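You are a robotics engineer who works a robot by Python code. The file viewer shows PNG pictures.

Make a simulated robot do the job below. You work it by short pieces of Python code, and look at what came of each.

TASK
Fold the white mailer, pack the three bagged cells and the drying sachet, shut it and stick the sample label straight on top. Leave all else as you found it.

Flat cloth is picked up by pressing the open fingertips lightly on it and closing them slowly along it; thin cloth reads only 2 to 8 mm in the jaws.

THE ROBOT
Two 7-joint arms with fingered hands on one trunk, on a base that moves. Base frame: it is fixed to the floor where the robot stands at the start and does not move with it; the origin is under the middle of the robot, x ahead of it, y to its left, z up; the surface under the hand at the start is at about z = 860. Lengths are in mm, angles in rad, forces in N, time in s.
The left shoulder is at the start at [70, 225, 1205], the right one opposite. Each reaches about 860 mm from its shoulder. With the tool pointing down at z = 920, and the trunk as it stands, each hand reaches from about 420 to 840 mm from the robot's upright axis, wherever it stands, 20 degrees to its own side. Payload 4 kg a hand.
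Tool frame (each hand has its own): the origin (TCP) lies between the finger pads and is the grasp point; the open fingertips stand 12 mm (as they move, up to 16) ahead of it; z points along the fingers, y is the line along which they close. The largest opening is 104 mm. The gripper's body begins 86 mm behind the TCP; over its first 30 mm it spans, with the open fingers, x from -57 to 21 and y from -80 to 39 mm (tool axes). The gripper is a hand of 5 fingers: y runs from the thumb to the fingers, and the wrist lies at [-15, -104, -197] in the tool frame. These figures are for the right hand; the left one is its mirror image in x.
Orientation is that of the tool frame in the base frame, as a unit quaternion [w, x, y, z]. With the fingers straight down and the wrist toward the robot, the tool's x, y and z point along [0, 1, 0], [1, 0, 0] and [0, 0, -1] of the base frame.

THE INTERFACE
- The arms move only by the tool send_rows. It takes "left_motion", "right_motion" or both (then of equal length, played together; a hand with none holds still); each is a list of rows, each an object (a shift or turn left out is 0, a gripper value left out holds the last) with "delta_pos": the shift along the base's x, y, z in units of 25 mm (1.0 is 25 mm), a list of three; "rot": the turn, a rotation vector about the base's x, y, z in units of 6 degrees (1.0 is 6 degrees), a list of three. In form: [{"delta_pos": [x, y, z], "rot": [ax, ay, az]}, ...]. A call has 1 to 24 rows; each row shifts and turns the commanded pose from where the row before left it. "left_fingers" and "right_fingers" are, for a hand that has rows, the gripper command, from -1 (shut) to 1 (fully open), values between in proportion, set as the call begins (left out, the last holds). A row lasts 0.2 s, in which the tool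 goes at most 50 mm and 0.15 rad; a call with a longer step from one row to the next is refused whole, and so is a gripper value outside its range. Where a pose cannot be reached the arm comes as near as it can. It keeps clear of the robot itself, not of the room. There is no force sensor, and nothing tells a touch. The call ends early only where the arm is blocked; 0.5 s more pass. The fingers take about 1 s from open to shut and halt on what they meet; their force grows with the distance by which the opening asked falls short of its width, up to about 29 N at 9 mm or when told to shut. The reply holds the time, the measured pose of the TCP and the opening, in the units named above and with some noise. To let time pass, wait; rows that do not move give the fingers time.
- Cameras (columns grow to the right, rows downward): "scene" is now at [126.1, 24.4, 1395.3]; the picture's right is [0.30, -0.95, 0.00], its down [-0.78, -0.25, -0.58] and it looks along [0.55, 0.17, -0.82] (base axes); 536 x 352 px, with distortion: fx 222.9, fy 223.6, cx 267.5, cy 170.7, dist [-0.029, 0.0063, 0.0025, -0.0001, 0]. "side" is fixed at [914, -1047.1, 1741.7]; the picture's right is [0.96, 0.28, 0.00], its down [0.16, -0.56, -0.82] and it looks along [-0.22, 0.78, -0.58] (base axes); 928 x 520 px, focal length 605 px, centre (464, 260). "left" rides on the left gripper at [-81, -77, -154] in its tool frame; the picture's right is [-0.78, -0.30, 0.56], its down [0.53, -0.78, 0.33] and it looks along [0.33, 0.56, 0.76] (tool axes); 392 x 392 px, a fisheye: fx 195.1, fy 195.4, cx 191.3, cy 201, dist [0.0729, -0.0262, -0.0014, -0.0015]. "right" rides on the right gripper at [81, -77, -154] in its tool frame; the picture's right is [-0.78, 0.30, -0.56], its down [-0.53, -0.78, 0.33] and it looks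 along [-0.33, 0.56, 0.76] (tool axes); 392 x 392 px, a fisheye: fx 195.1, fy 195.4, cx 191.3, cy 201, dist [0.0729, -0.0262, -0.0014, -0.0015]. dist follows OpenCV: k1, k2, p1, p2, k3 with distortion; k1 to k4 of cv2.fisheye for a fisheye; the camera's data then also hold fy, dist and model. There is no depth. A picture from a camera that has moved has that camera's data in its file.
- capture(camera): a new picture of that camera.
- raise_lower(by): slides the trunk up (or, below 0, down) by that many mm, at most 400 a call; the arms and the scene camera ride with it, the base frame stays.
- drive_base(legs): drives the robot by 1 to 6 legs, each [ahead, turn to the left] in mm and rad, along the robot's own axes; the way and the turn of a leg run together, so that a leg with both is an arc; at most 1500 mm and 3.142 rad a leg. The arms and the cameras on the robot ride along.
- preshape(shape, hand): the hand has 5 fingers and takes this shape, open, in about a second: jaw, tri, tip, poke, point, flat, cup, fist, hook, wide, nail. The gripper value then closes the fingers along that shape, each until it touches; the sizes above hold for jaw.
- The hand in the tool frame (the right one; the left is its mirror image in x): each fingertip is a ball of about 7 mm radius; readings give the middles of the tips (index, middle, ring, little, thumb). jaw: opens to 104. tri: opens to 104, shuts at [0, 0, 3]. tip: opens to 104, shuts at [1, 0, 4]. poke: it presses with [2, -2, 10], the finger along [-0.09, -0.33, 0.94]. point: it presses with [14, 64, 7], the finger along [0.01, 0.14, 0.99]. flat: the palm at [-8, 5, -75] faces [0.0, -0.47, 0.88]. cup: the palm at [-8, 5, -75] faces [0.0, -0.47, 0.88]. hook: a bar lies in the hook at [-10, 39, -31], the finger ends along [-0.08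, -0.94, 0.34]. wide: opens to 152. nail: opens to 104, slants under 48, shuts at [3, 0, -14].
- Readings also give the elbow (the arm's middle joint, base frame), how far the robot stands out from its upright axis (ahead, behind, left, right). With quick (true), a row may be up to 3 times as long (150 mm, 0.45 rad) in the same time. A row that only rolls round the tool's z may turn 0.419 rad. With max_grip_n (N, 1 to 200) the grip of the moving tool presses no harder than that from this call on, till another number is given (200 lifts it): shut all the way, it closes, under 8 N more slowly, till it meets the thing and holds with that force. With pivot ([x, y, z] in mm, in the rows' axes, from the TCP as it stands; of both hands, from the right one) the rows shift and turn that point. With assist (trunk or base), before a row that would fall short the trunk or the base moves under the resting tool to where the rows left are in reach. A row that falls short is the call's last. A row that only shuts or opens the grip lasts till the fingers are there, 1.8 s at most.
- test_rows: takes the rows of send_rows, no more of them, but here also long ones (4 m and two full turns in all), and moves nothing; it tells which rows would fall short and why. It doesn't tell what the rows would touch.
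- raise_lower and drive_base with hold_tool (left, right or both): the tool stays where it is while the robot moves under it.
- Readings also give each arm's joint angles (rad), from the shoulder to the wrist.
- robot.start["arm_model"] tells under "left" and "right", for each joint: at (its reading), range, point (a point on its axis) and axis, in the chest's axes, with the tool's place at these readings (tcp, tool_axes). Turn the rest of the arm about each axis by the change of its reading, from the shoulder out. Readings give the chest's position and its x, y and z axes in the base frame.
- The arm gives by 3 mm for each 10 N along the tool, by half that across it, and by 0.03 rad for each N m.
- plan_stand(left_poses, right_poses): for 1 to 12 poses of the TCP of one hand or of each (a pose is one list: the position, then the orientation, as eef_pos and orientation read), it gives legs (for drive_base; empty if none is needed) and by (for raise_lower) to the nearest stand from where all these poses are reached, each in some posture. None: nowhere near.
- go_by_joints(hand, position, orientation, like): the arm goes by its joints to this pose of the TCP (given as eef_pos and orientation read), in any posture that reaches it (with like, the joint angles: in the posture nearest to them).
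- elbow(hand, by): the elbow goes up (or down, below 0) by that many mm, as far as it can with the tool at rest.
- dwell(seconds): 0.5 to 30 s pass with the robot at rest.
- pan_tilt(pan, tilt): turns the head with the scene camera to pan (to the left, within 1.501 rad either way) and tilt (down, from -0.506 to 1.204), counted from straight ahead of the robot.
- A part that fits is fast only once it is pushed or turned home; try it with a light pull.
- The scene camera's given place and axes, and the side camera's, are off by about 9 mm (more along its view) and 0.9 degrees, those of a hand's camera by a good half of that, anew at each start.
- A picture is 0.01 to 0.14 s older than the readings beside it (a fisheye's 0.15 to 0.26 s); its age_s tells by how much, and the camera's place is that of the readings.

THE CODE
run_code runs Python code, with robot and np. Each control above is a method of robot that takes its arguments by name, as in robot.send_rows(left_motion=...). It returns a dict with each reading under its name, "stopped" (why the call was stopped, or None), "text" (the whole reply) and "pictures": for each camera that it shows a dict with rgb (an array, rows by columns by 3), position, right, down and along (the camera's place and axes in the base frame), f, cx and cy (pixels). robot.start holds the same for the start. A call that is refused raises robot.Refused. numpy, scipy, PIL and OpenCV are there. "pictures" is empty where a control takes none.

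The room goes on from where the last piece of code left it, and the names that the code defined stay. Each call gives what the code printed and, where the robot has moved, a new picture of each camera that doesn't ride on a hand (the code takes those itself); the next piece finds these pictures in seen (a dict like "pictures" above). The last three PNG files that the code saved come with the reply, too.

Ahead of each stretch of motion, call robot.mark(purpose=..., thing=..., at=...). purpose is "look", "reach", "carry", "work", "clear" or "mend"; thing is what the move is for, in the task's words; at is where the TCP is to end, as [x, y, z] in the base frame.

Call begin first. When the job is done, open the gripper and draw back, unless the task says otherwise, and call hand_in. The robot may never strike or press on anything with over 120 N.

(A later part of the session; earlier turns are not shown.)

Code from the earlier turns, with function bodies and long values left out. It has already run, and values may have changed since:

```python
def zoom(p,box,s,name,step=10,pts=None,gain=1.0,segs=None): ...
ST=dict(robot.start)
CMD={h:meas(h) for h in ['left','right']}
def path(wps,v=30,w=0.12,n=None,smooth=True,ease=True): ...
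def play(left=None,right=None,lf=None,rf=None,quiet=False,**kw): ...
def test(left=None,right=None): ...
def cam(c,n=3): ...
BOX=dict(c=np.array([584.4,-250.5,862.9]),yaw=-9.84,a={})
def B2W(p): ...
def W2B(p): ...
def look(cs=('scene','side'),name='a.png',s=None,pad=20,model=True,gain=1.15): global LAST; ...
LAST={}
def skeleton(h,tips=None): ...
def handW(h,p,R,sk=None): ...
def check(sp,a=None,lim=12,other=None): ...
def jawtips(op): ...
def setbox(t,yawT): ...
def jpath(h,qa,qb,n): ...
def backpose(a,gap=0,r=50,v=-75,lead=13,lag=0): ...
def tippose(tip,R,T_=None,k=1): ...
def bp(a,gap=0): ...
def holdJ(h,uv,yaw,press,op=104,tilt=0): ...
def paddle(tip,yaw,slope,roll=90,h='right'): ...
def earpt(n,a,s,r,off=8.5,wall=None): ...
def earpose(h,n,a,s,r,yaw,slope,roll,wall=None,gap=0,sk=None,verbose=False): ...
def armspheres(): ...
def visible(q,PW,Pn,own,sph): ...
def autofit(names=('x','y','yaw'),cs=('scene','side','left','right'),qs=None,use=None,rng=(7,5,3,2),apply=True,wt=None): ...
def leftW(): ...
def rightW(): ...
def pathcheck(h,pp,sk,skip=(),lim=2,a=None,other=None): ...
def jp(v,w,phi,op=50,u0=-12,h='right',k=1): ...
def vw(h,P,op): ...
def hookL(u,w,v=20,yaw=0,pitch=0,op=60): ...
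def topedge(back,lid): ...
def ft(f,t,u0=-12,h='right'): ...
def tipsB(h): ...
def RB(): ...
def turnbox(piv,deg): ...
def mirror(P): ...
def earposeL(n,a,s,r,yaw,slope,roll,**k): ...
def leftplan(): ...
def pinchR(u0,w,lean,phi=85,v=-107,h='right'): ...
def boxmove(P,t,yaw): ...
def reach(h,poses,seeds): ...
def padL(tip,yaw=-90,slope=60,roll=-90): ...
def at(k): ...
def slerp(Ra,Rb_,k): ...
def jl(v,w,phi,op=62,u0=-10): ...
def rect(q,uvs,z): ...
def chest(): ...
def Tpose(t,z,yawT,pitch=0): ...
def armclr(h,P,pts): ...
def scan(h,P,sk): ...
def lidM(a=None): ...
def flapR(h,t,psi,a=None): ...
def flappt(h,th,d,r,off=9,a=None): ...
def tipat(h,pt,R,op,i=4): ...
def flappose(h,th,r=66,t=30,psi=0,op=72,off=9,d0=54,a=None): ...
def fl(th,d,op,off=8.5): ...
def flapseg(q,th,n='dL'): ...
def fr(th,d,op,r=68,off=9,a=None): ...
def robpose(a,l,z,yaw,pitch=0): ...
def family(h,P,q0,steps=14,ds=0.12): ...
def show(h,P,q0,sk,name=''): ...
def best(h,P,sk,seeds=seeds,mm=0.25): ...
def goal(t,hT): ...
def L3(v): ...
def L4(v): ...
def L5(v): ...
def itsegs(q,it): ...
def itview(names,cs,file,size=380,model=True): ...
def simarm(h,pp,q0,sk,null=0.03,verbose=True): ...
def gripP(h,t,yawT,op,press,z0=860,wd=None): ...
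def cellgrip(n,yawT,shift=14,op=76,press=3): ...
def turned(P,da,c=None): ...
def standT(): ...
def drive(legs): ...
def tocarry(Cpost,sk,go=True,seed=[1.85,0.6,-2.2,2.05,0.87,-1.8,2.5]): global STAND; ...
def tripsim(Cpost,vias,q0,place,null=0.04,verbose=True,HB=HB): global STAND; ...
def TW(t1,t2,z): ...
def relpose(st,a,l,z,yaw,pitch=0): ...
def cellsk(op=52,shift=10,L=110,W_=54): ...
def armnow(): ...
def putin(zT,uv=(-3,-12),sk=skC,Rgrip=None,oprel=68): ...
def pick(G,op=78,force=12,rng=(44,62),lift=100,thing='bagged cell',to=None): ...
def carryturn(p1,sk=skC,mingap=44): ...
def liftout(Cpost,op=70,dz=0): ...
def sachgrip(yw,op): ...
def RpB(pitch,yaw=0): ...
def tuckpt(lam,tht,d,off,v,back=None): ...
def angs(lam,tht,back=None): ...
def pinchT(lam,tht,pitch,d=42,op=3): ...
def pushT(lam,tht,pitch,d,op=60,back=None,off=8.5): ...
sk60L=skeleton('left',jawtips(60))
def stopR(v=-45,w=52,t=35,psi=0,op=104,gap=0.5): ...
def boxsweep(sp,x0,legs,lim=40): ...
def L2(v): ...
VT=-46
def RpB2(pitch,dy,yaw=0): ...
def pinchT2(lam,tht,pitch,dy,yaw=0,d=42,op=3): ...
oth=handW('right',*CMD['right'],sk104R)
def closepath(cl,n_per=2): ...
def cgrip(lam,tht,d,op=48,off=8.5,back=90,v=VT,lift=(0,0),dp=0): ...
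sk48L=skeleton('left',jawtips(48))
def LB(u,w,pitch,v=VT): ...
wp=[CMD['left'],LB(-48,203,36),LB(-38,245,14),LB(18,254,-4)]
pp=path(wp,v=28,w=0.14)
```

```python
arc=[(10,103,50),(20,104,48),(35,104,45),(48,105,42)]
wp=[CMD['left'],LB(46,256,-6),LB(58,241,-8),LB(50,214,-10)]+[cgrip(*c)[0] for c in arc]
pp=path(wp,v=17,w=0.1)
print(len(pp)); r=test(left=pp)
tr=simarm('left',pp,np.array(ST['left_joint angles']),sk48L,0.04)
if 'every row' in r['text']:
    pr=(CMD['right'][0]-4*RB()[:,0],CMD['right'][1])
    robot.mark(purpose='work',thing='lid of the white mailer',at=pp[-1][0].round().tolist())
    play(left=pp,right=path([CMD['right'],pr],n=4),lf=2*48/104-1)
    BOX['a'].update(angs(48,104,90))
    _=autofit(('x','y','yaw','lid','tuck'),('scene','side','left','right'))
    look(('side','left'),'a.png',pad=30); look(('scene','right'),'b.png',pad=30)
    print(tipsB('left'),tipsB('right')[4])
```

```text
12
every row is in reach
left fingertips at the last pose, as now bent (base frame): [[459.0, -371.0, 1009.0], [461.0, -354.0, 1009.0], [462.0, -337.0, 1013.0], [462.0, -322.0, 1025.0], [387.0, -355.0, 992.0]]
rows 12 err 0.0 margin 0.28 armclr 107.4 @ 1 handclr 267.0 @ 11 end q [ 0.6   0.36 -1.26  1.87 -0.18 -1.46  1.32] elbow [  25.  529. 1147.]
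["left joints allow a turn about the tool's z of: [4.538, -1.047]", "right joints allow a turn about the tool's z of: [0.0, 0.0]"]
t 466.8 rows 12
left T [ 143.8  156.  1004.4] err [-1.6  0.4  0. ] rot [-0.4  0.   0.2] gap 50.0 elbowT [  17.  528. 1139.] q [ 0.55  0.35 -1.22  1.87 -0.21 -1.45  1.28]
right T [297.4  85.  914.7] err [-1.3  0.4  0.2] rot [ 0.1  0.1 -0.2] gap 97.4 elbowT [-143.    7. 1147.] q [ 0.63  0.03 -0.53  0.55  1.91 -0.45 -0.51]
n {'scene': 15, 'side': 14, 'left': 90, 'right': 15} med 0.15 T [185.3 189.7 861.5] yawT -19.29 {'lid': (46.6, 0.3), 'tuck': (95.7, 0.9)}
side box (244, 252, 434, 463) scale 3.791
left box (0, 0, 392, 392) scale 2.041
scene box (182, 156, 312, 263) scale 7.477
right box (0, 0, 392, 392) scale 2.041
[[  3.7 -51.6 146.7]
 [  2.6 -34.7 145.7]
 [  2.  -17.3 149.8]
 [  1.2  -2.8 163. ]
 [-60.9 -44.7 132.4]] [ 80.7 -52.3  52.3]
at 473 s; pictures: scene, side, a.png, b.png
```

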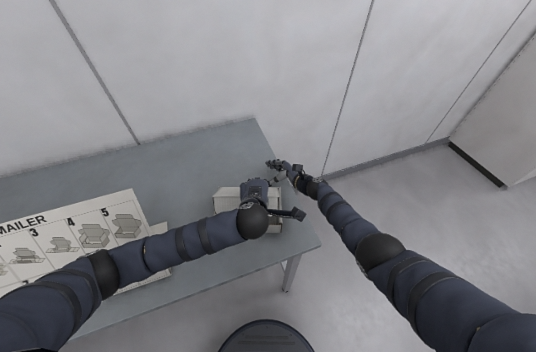

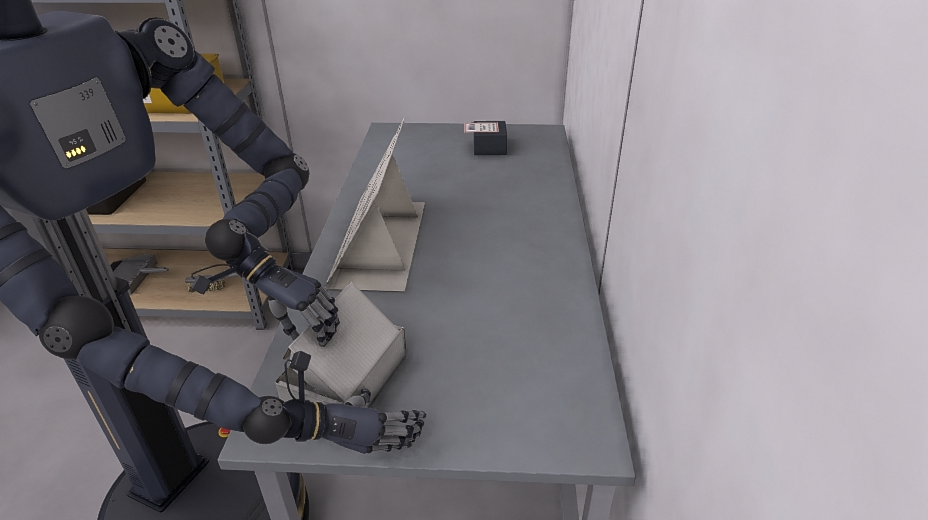

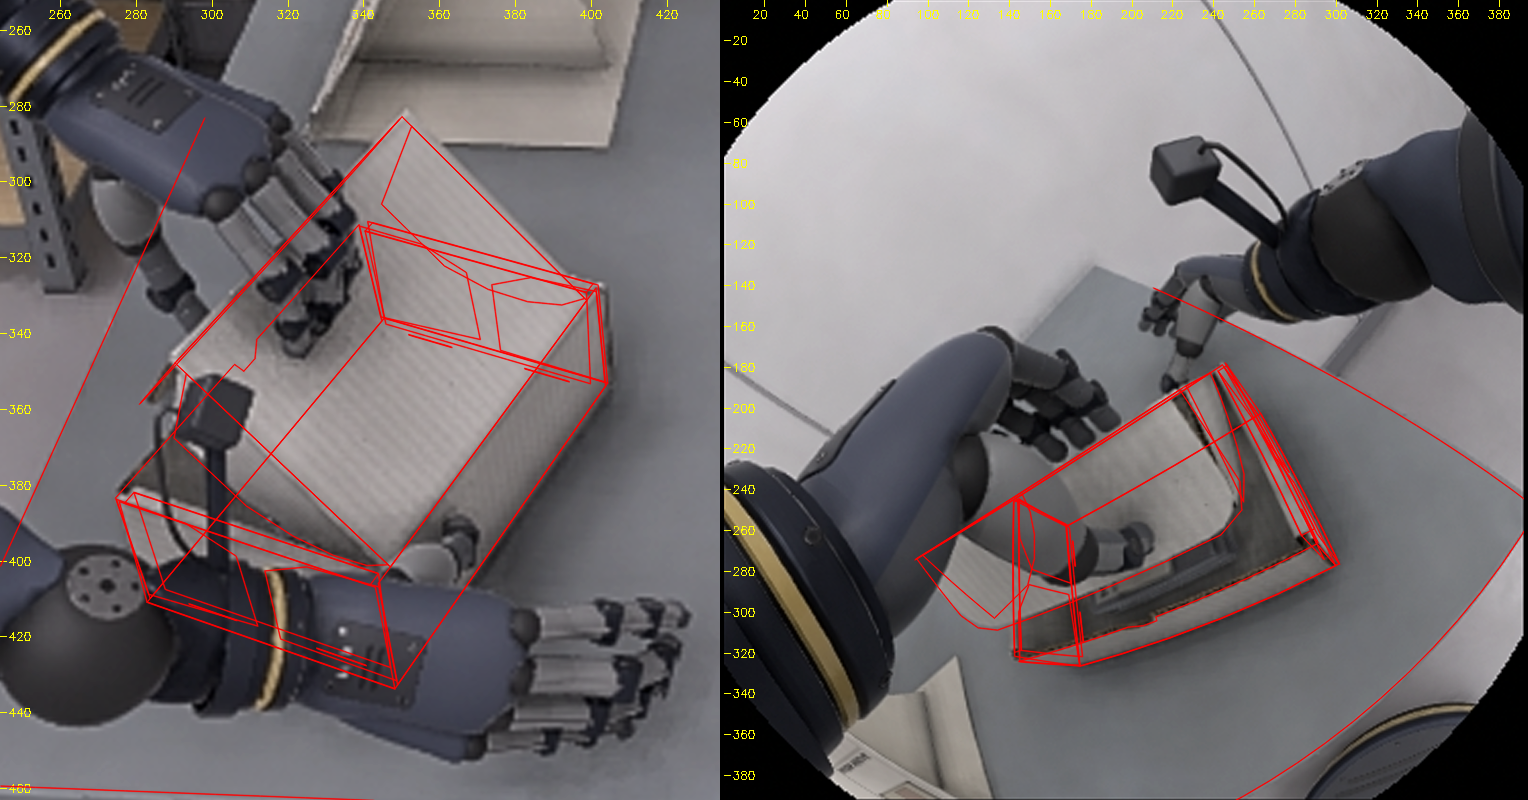

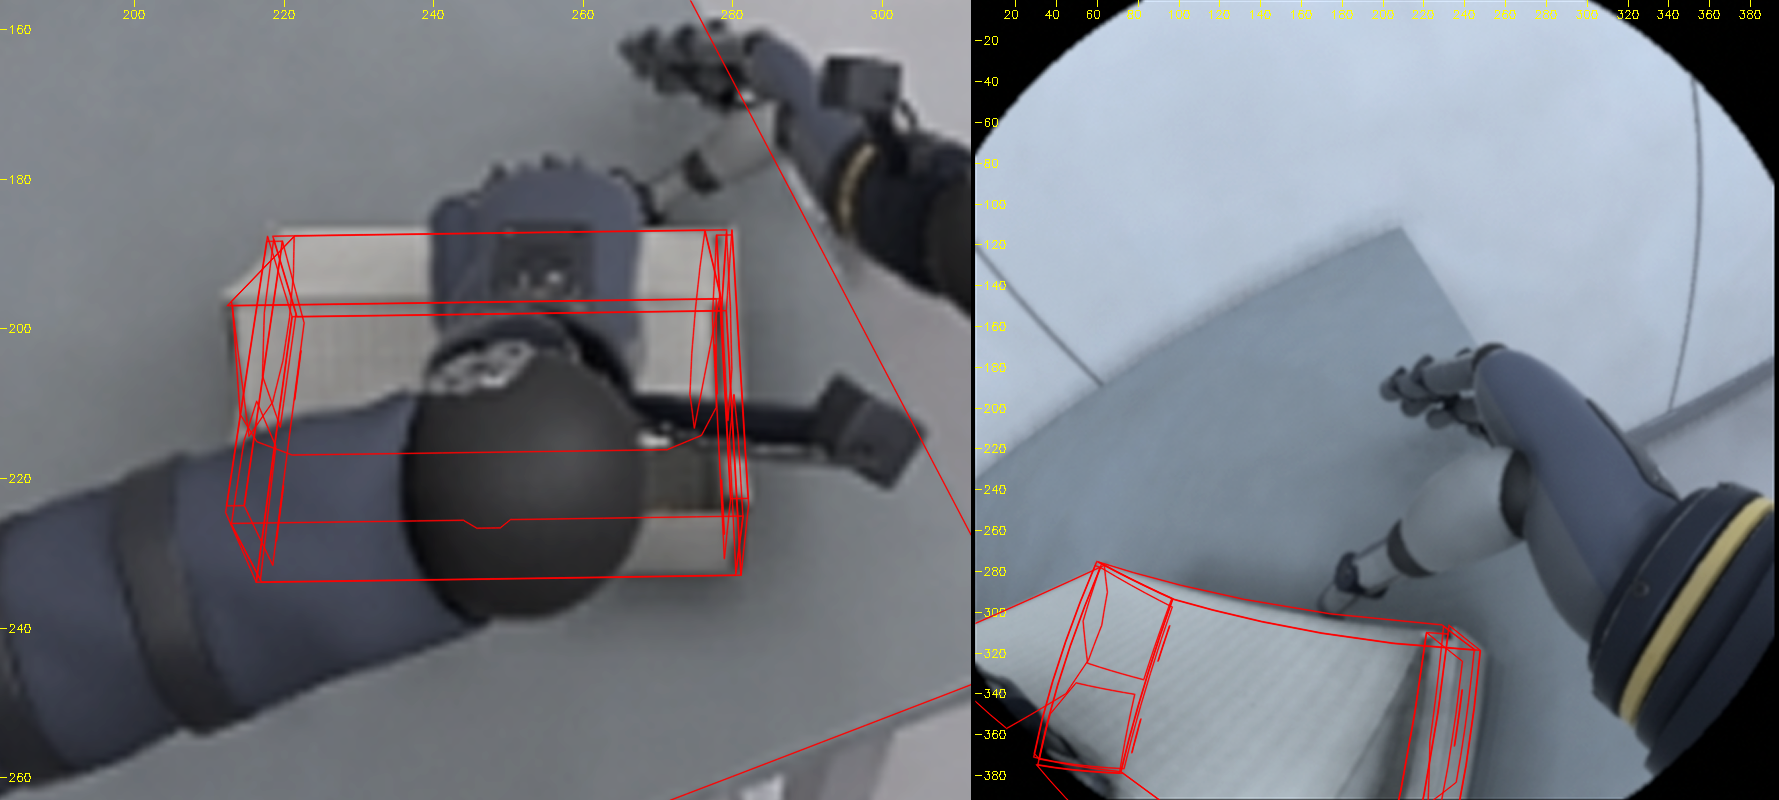

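```python
sk44L=skeleton('left',jawtips(44))
arc=[(54,104,40),(60,105,38),(65,105,36),(69,104,34)]
PP=[cgrip(*c,op=44,off=7,lift=(2.5,0)) for c in arc]
for c,(P,pi,e) in zip(arc,PP):
    print(c,round(pi),round(e),W2B(P[0]).round(),check(handW('left',*P,sk44L),{**BOX['a'],**angs(c[0],c[1],90)},lim=10,other=oth))
pp=path([CMD['left']]+[x[0] for x in PP],v=9,w=0.06); print(len(pp))
play(left=pp,lf=2*44/104-1)
BOX['a'].update(angs(68,103,90))
_=autofit(('x','y','yaw','lid','tuck'),('scene','side','left','right'))
look(('side','left'),'a.png',pad=30); 
q=LAST['left']; zoom(q,(110,170,330,360),4.5,'b.png',step=20,gain=1.3)
print(tipsB('left'),tipsB('right')[4])
```

```text
(54, 104, 40) 19 37 [-32. -46. 133.] ['lid:mid -0.0', 'tuck:thumb -4.3']
(60, 105, 38) 22 40 [-36. -46. 122.] ['lid:mid -0.3', 'tuck:thumb -4.4']
(65, 105, 36) 24 42 [-39. -46. 113.] ['lid:mid -0.5', 'tuck:thumb -4.5']
(69, 104, 34) 26 43 [-41. -46. 106.] ['lid:mid -0.6', 'tuck:thumb -4.5']
6
["left joints allow a turn about the tool's z of: [1.92, -1.222]"]
t 477.1 rows 6
left T [128.5 161.5 968.7] err [-3.2  1.8  1.4] rot [-0.  -0.2  0.3] gap 43.7 elbowT [ -14.  544. 1123.] q [ 0.44  0.36 -1.33  1.79 -0.57 -1.36  1.47]
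n {'scene': 37, 'side': 15, 'left': 58, 'right': 8} med 0.16 T [186.4 188.9 861.5] yawT -20.16 {'lid': (75.8, 1.5), 'tuck': (95.5, 2.3)}
side box (244, 272, 435, 464) scale 4.167
left box (0, 0, 392, 392) scale 2.041
[[-17.4 -51.2 115.4]
 [-17.3 -33.7 116.1]
 [-22.3 -17.7 118.8]
 [-27.5  -2.8 129.5]
 [-72.4 -46.7  90.6]] [ 82.5 -52.4  54.6]
at 482 s; pictures: scene, side, a.png, b.png
```

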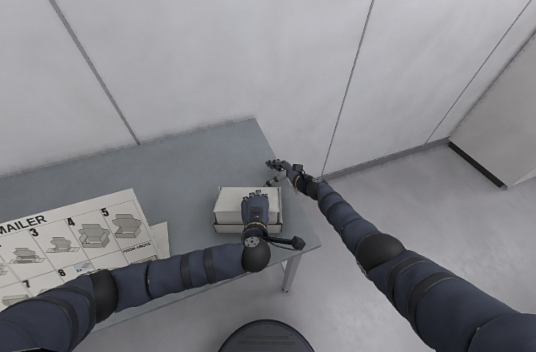

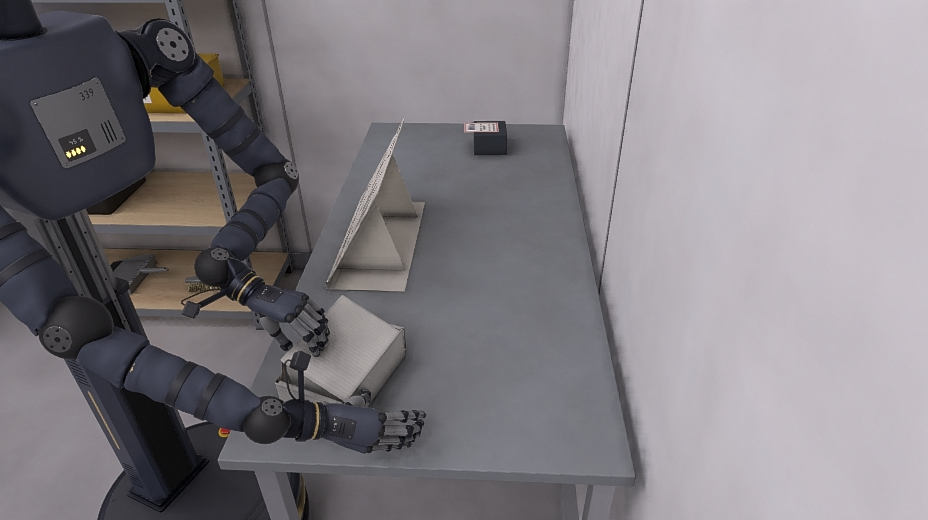

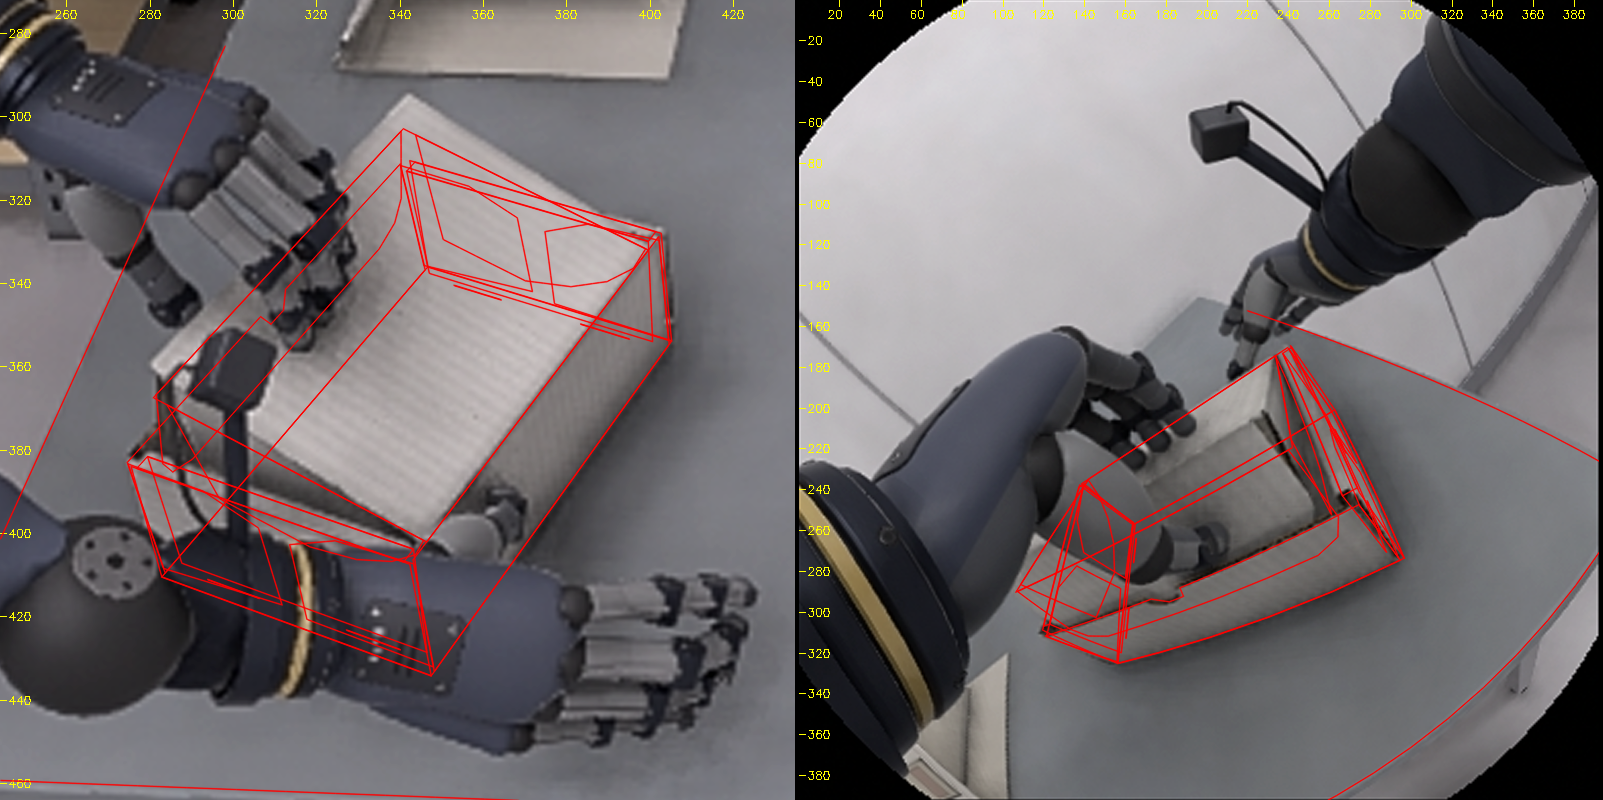

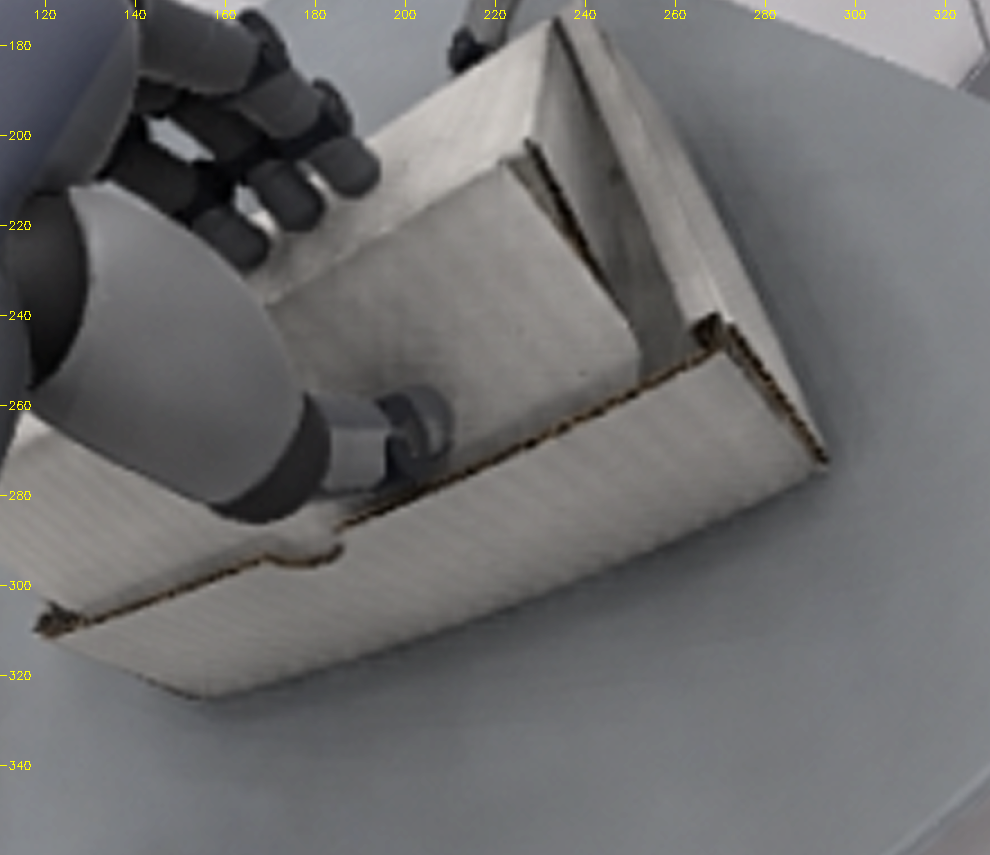

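```python
setbox((186.4,189.3),-19.6); BOX['a'].update(angs(68,103,90))
def lidpress(lam,r,pitch,op=44,off=7,v=VT+2):
    R=RpB(pitch); t=jawtips(op)*[-1,1,1]; f=(t[0]+t[1])/2; l=np.radians(lam)
    p=np.array([71,71.5])+r*np.array([-np.sin(l),np.cos(l)])+off*np.array([np.cos(l),np.sin(l)])
    return B2W([p[0],v+0.4,p[1]])-R@f,R
print(W2B(CMD['left'][0]),W2B(lidpress(69,94,26)[0]))
arc=[(75,96,16),(82,99,6),(88,101,0),(92,101,-2)]
for c in arc:
    P=lidpress(*c); print(c,W2B(P[0]).round(),check(handW('left',*P,sk44L),{**BOX['a'],**angs(c[0],178-c[0],90)},lim=10,other=oth))
pp=path([CMD['left']]+[lidpress(*c) for c in arc],v=8,w=0.085); print(len(pp)); r=test(left=pp)
tr=simarm('left',pp,np.array(ST['left_joint angles']),sk44L,0.04)
```

```text
[-41.622 -46.217 105.78 ] [-43.432 -46.037 105.646]
(75, 96, 16) [-50. -46. 102.] ['front:thumb 9.4', 'lid:mid -1.6', 'tuck:thumb 6.2']
(82, 99, 6) [-56. -46.  96.] ['lid:mid -1.6']
(88, 101, 0) [-59. -46.  89.] ['front:thumb 9.8', 'lid:mid -1.7']
(92, 101, -2) [-59. -46.  83.] ['front:thumb 7.0', 'lid:mid -1.7']
8
every row is in reach
left fingertips at the last pose, as now bent (base frame): [[419.0, -366.0, 940.0], [421.0, -350.0, 941.0], [420.0, -333.0, 944.0], [423.0, -318.0, 956.0], [359.0, -353.0, 943.0]]
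rows 8 err 0.0 margin 0.57 armclr 141.6 @ 7 handclr 258.7 @ 0 end q [ 0.5   0.3  -1.14  1.75  0.02 -1.44  1.18] elbow [  -0.  521. 1129.]
at 483 s; pictures: scene, side
```

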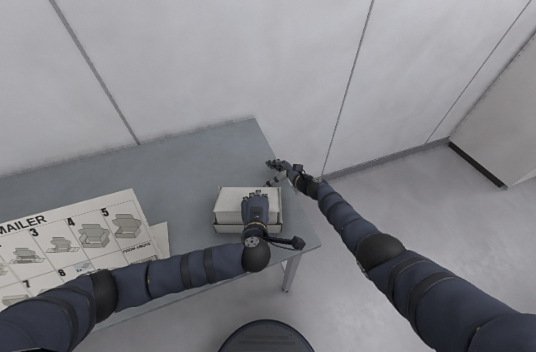

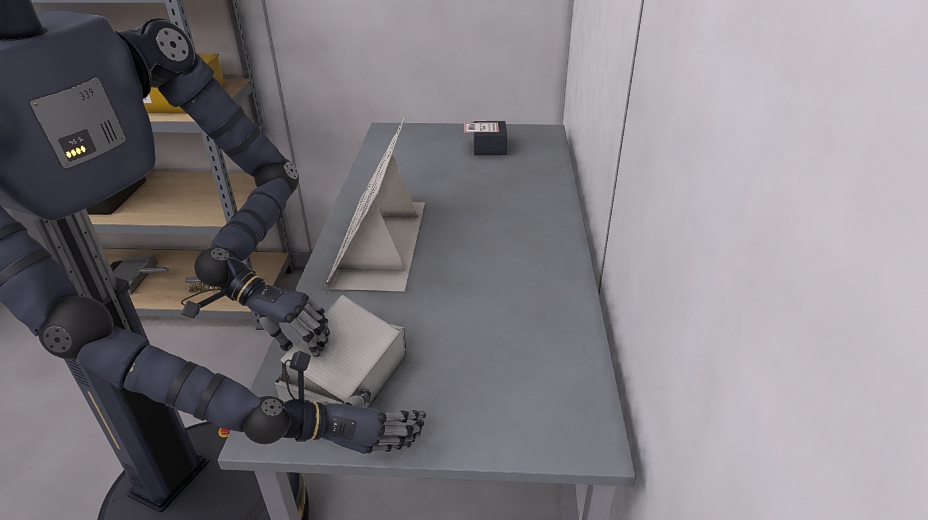

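```python
robot.mark(purpose='work',thing='lid of the white mailer (press home)',at=pp[-1][0].round().tolist())
play(left=pp)
BOX['a'].update(angs(90,88,90))
_=autofit(('x','y','yaw','lid'),('scene','side','left','right'),rng=(4,3,2))
look(('side','left'),'a.png',pad=30); 
q=LAST['left']; zoom(q,(110,150,330,340),4.5,'b.png',step=20,gain=1.3)
print(tipsB('left'),tipsB('right')[4])
```

```text
["left joints allow a turn about the tool's z of: [4.014, -1.047]"]
t 484.8 rows 8
left T [114.3 164.9 946.2] err [-1.2 -0.8  1.4] rot [ 0.  -0.1  0.1] gap 43.6 elbowT [   5.  522. 1131.] q [ 0.52  0.31 -1.17  1.75  0.03 -1.44  1.21]
n {'scene': 7, 'side': 11, 'left': 32, 'right': 6} med 0.17 T [188.3 194.5 861.5] yawT -18.58 {'lid': (98.0, 20.0)}
side box (247, 278, 435, 461) scale 4.372
left box (0, 0, 392, 392) scale 2.041
[[-31.9 -57.4  79.7]
 [-31.7 -40.8  79.6]
 [-31.  -25.1  82.7]
 [-28.   -9.9  95.9]
 [-91.1 -50.9  82.5]] [ 77.4 -60.3  55.2]
at 489 s; pictures: scene, side, a.png, b.png
```

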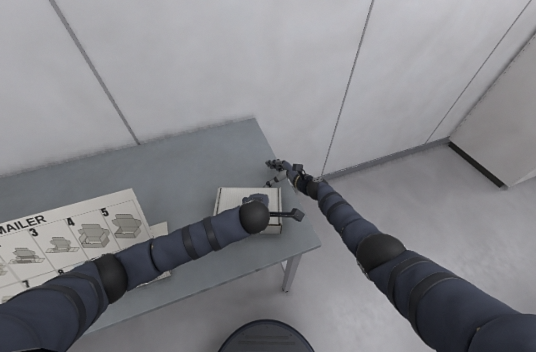

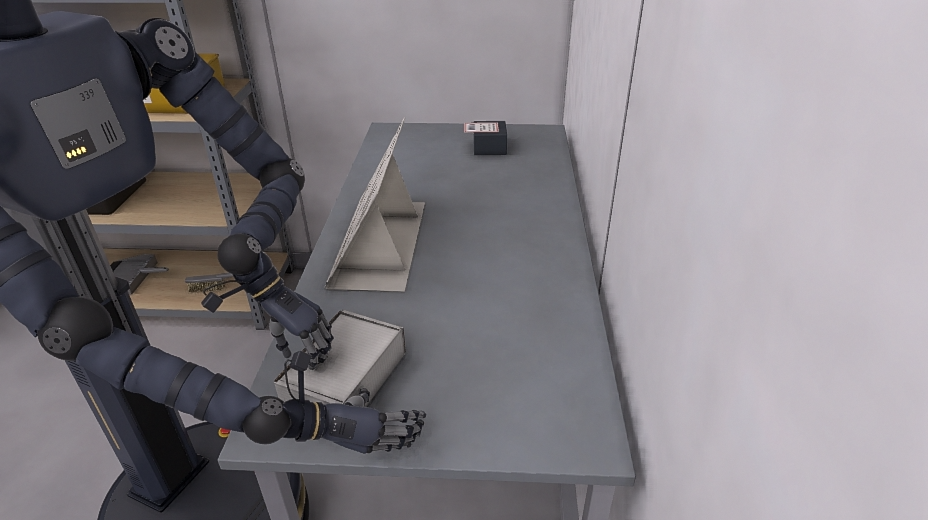

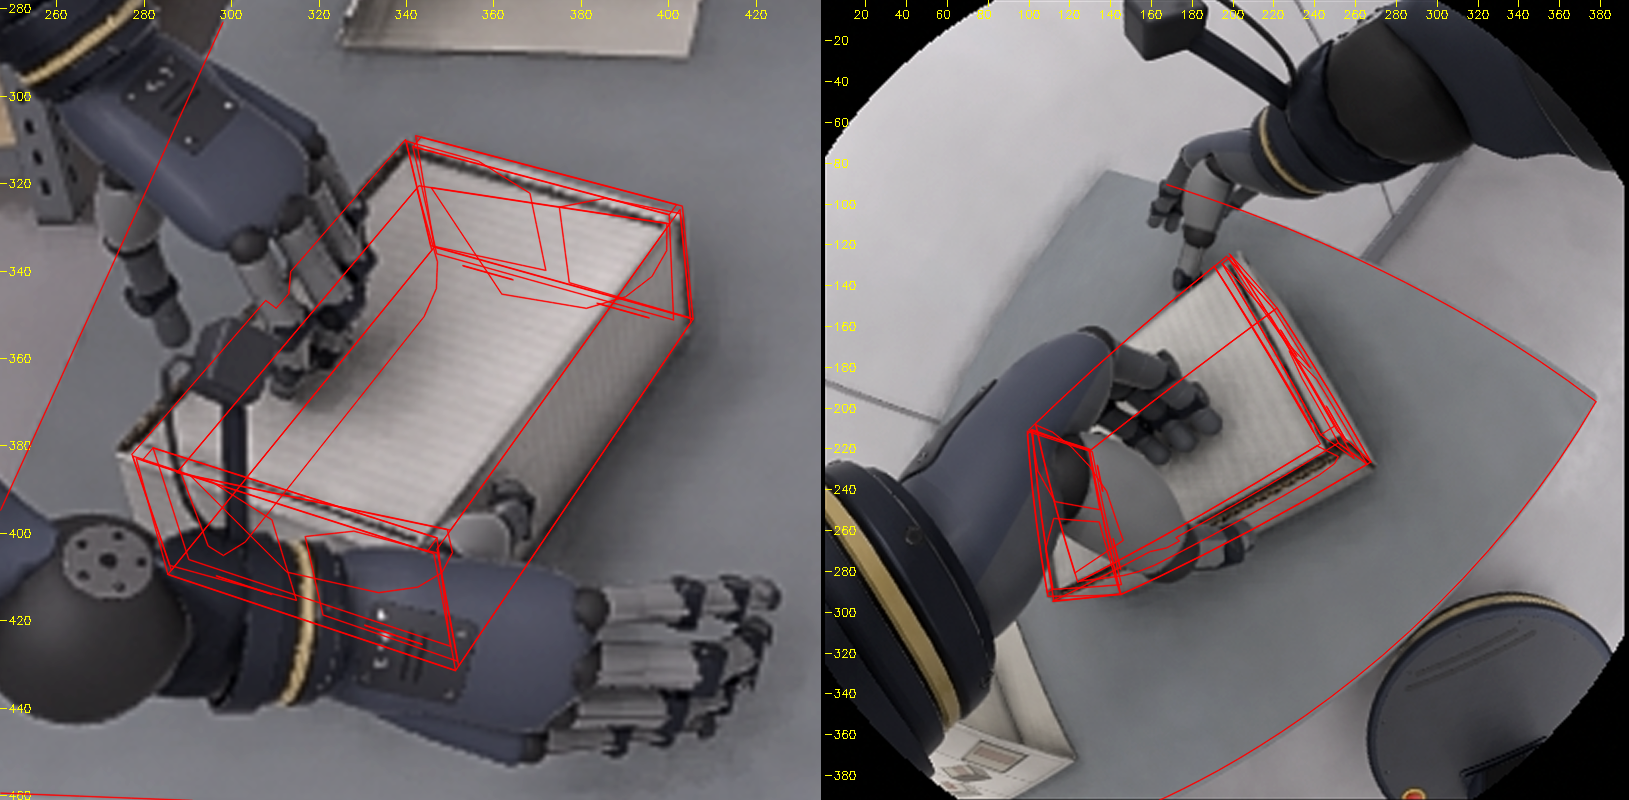

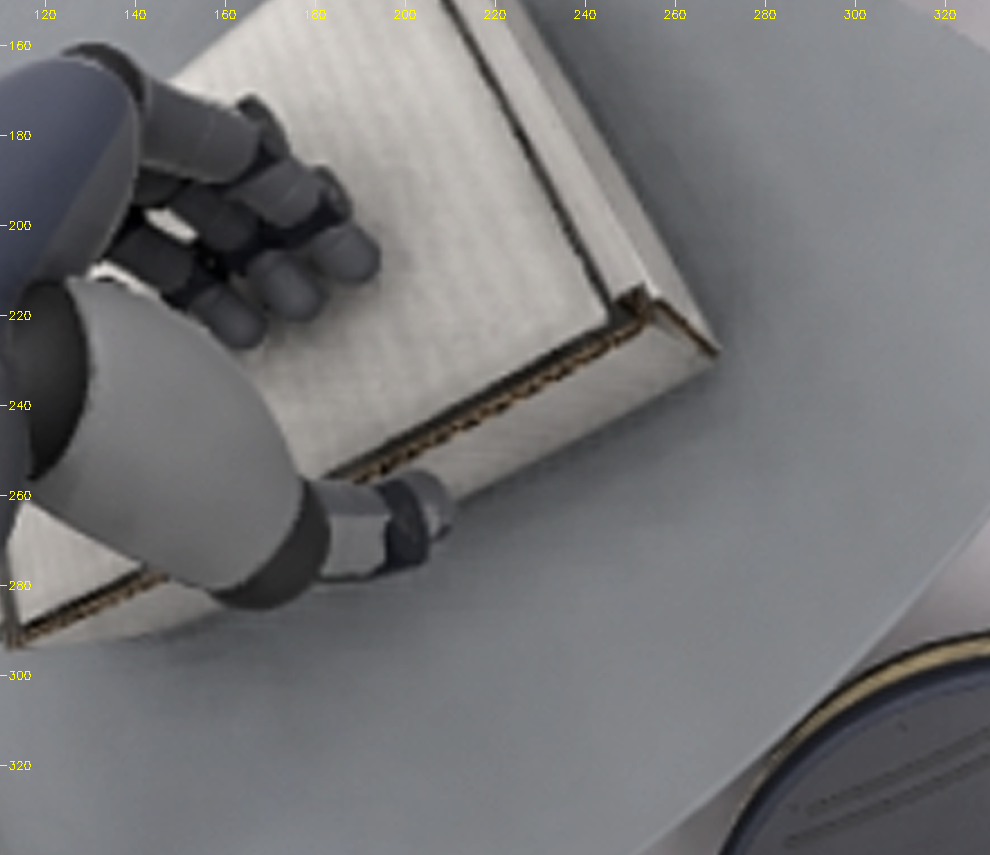

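```python
setbox((186.4,189.3),-19.6); BOX['a'].update(angs(90,88,90))
p,R=CMD['left']
pp=[(p-[0,0,2.5],R),(p-[0,0,2.5],R),(p+[0,0,8],R),(p+[0,0,30]-5*RB()[:,0],R),(p+[0,0,48]-14*RB()[:,0],R)]
play(left=pp[:2],quiet=True)
print(tipsB('left'))
robot.mark(purpose='clear',thing='lid of the white mailer',at=pp[-1][0].round().tolist())
play(left=pp[2:])
look(('side','left'),'a.png',pad=30,model=False); 
look(('side','left'),'b.png',pad=30)
```

```text
["left joints allow a turn about the tool's z of: [4.014, -1.047]"]
[[-30.2 -52.7  77.4]
 [-30.3 -36.1  77.3]
 [-29.9 -20.4  80.3]
 [-27.2  -5.2  93.4]
 [-89.5 -47.3  80. ]]
["left joints allow a turn about the tool's z of: [4.189, -0.698]"]
t 492.9 rows 3
left T [100.3 170.6 992.7] err [-2.   0.2 -0.1] rot [ 0.  -0.1 -0. ] gap 44.2 elbowT [  14.  523. 1138.] q [ 0.55  0.33 -1.15  1.91  0.07 -1.59  1.2 ]
side box (244, 280, 434, 463) scale 4.372
left box (0, 0, 392, 392) scale 2.041
side box (244, 280, 434, 463) scale 4.372
left box (0, 0, 392, 392) scale 2.041
at 493 s; pictures: scene, side, a.png, b.png
```

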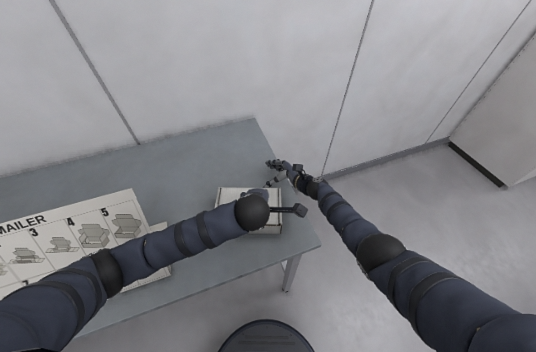

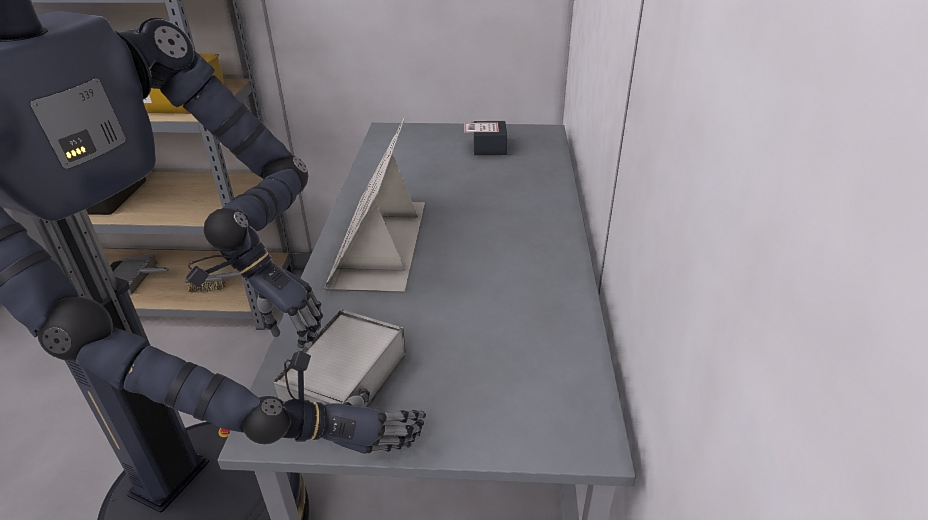

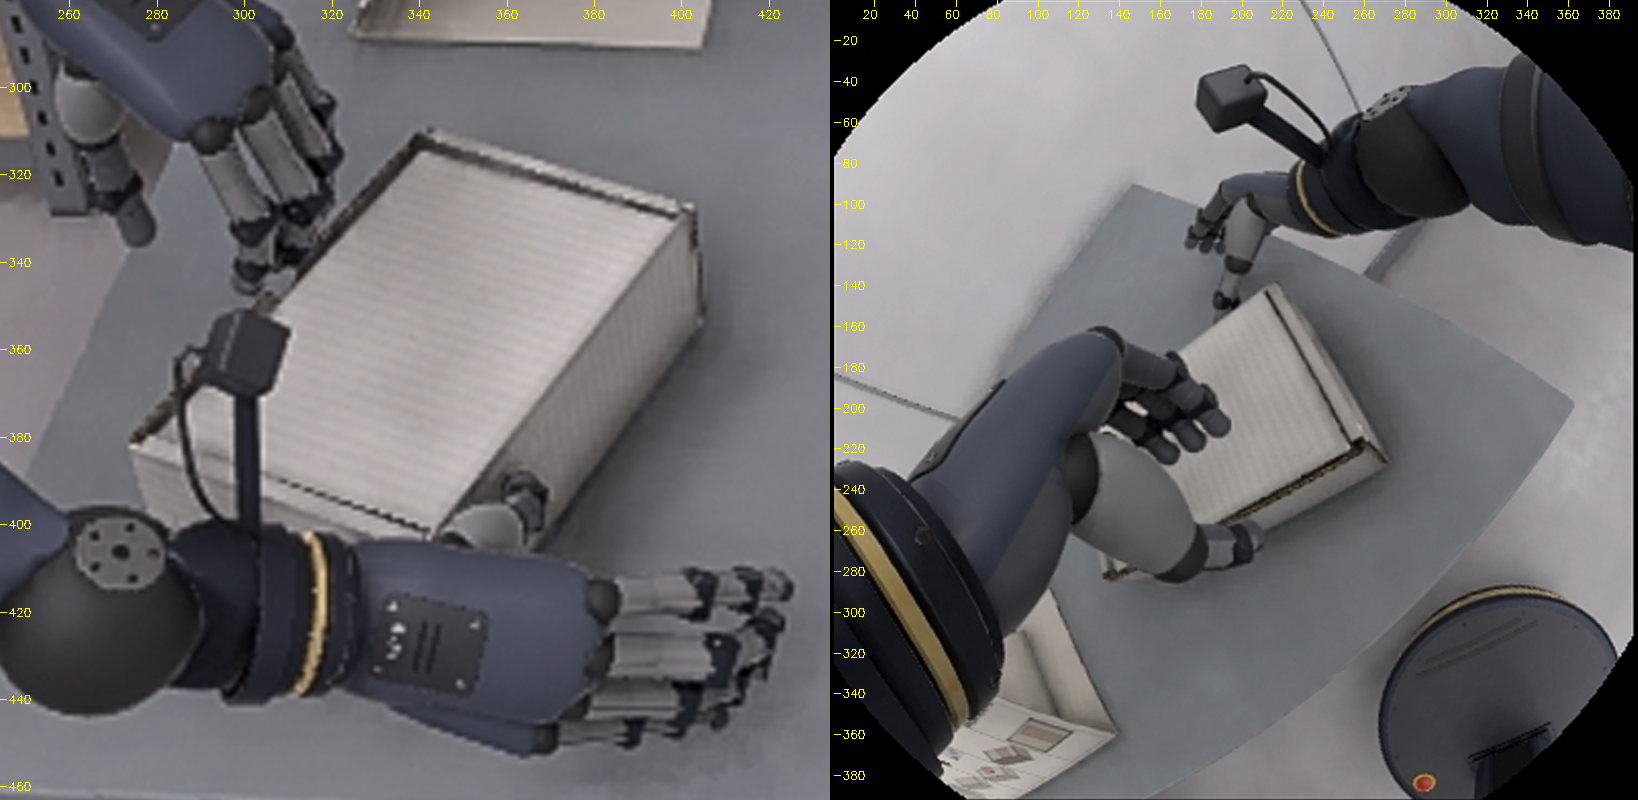

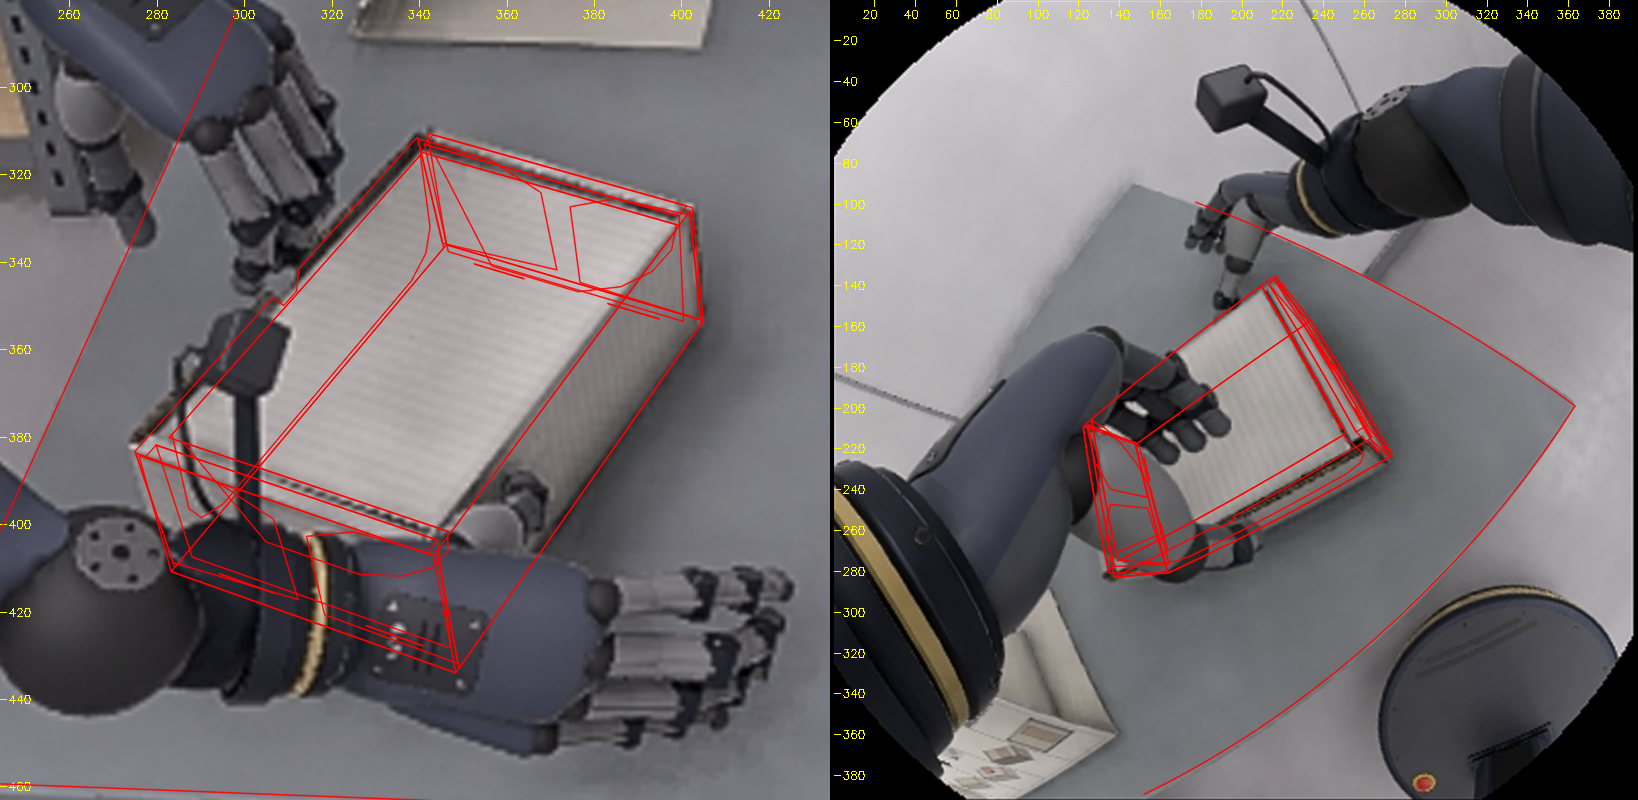

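```python
qs=[cam('side') for _ in range(4)]
q=dict(qs[0]); q['rgb']=np.mean([x['rgb'].astype(float) for x in qs],0).astype(np.uint8)
zoom(q,(445,105,525,165),14,'a.png',step=5,gain=1.1)
zoom(q,(0,0,470,400),2.6,'b.png',step=20,gain=1.2)
print({k:v for k,v in ST.items() if k not in ('text','pictures')})
```

```text
{'stopped': None, 'time': 492.9, 'left_eef_pos': [376.3, -355.5, 992.7], 'left_orientation': [-0.013, 0.749, 0.662, -0.011], 'left_finger_gap': 44.2, 'left_shape': 'jaw', 'left_fingertips': [[-5.2, 29.0, 4.0], [11.4, 28.9, 4.1], [27.1, 29.2, 1.0], [42.3, 31.5, -12.2], [0.3, -30.4, 3.2]], 'left_joint angles': [0.552, 0.328, -1.152, 1.908, 0.07, -1.593, 1.196], 'left_elbow': [215.6, -30.5, 1137.7], 'right_eef_pos': [587.9, -395.8, 915.7], 'right_orientation': [-0.309, 0.682, 0.533, 0.394], 'right_finger_gap': 97.9, 'right_shape': 'jaw', 'right_fingertips': [[5.5, 58.4, 3.1], [-10.6, 59.2, 3.6], [-27.6, 59.2, 0.2], [-43.5, 56.2, -18.9], [0.6, -62.2, -1.0]], 'right_joint angles': [0.632, 0.035, -0.539, 0.555, 1.901, -0.445, -0.497], 'right_elbow': [172.5, -570.5, 1149.9], 'trunk travel left (down, up)': [-900.0, 40.0], 'robot x, y, heading': [-72.7, -304.8, -0.146], 'stands out': [738.0, 270.0, 383.0, 308.0], 'chest position': [-70.3, -305.0, 1405.1], 'chest axes': [[0.9893, -0.1456, -0.0001], [0.1456, 0.9893, 0.0], [0.0001, 0.0, 1.0]], 'head pan, tilt': [0.0, 0.899], 'arm_model': {'left': {'at': [0.06842, 1.35368, 0.63897, 2.1307, 1.44321, -1.7092, 0.42586], 'range': [[-1.15192, 2.96706], [-0.40143, 2.56563], [-2.56563, 2.56563], [0.03491, 2.51327], [-2.86234, 2.86234], [-2.00713, 2.00713], [-3.00197, 3.00197]], 'point': [[69.8, 154.8, 0.1], [69.8, 224.8, 0.1], [71.3, 321.4, -21.1], [89.9, 549.6, -58.0], [161.4, 526.9, 9.9], [295.7, 440.5, 147.5], [328.8, 440.4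, 103.6]], 'axis': [[0.0, -1.0, -0.0002], [0.9976, 0.0, 0.0686], [-0.0148, -0.9766, 0.2148], [0.6488, -0.1728, -0.7411], [-0.6369, 0.4098, -0.653], [-0.3307, -0.9103, -0.2488], [-0.602, 0.0005, 0.7985]], 'slides': [False, False, False, False, False, False, False], 'tcp': [400.1, 425.4, -49.7], 'tool_axes': [[0.0009, 1.0, 0.0001], [1.0, -0.0009, 0.0002], [0.0002, 0.0001, -1.0]]}, 'right': {'at': [1.50011, 0.23736, -1.27479, 1.85494, -2.22896, 1.82177, -1.71723], 'range': [[-1.15192, 2.96706], [-0.40143, 2.56563], [-2.56563, 2.56563], [0.03491, 2.51327], [-2.86234, 2.86234], [-2.00713, 2.00713], [-3.00197, 3.00197]], 'point': [[69.8, -155.2, 0.0], [69.8, -225.2, 0.0], [165.8, -248.5, -6.8], [394.6, -284.3, -17.1], [411.0, -188.5, 11.3], [403.3, 13.5, 71.0], [436.4, 13.5, 27.1]], 'axis': [[0.0, -1.0, -0.0002], [-0.0705, 0.0002, -0.9975], [0.9695, -0.2352, -0.0685], [-0.0011, -0.2837, 0.9589], [-0.0367, 0.9583, 0.2835], [-0.79, 0.1459, -0.5955], [0.602, 0.0001, -0.7985]], 'slides': [False, False, False, False, False, False, False], 'tcp': [507.7, 28.5, -126.2], 'tool_axes': [[0.0, 1.0, 0.0001], [1.0, 0.0, 0.0002], [0.0002, 0.0001, -1.0]]}}, "right joints allow a turn about the tool's z of": [0.0, 0.0], 'cut short': 'leg 4', 'taken': '', "left joints allow a turn about the tool's z of": [4.189, -0.698], 'stopped in leg 2': "the robot was blocked (the scanner: something stands in the base's way); the commanded pose is now the measured one", 'stopped in leg 1': "the robot was blocked (the scanner: something stands in the base's way); the commanded pose is now the measured one"}
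at 493 s; pictures: a.png, b.png
```

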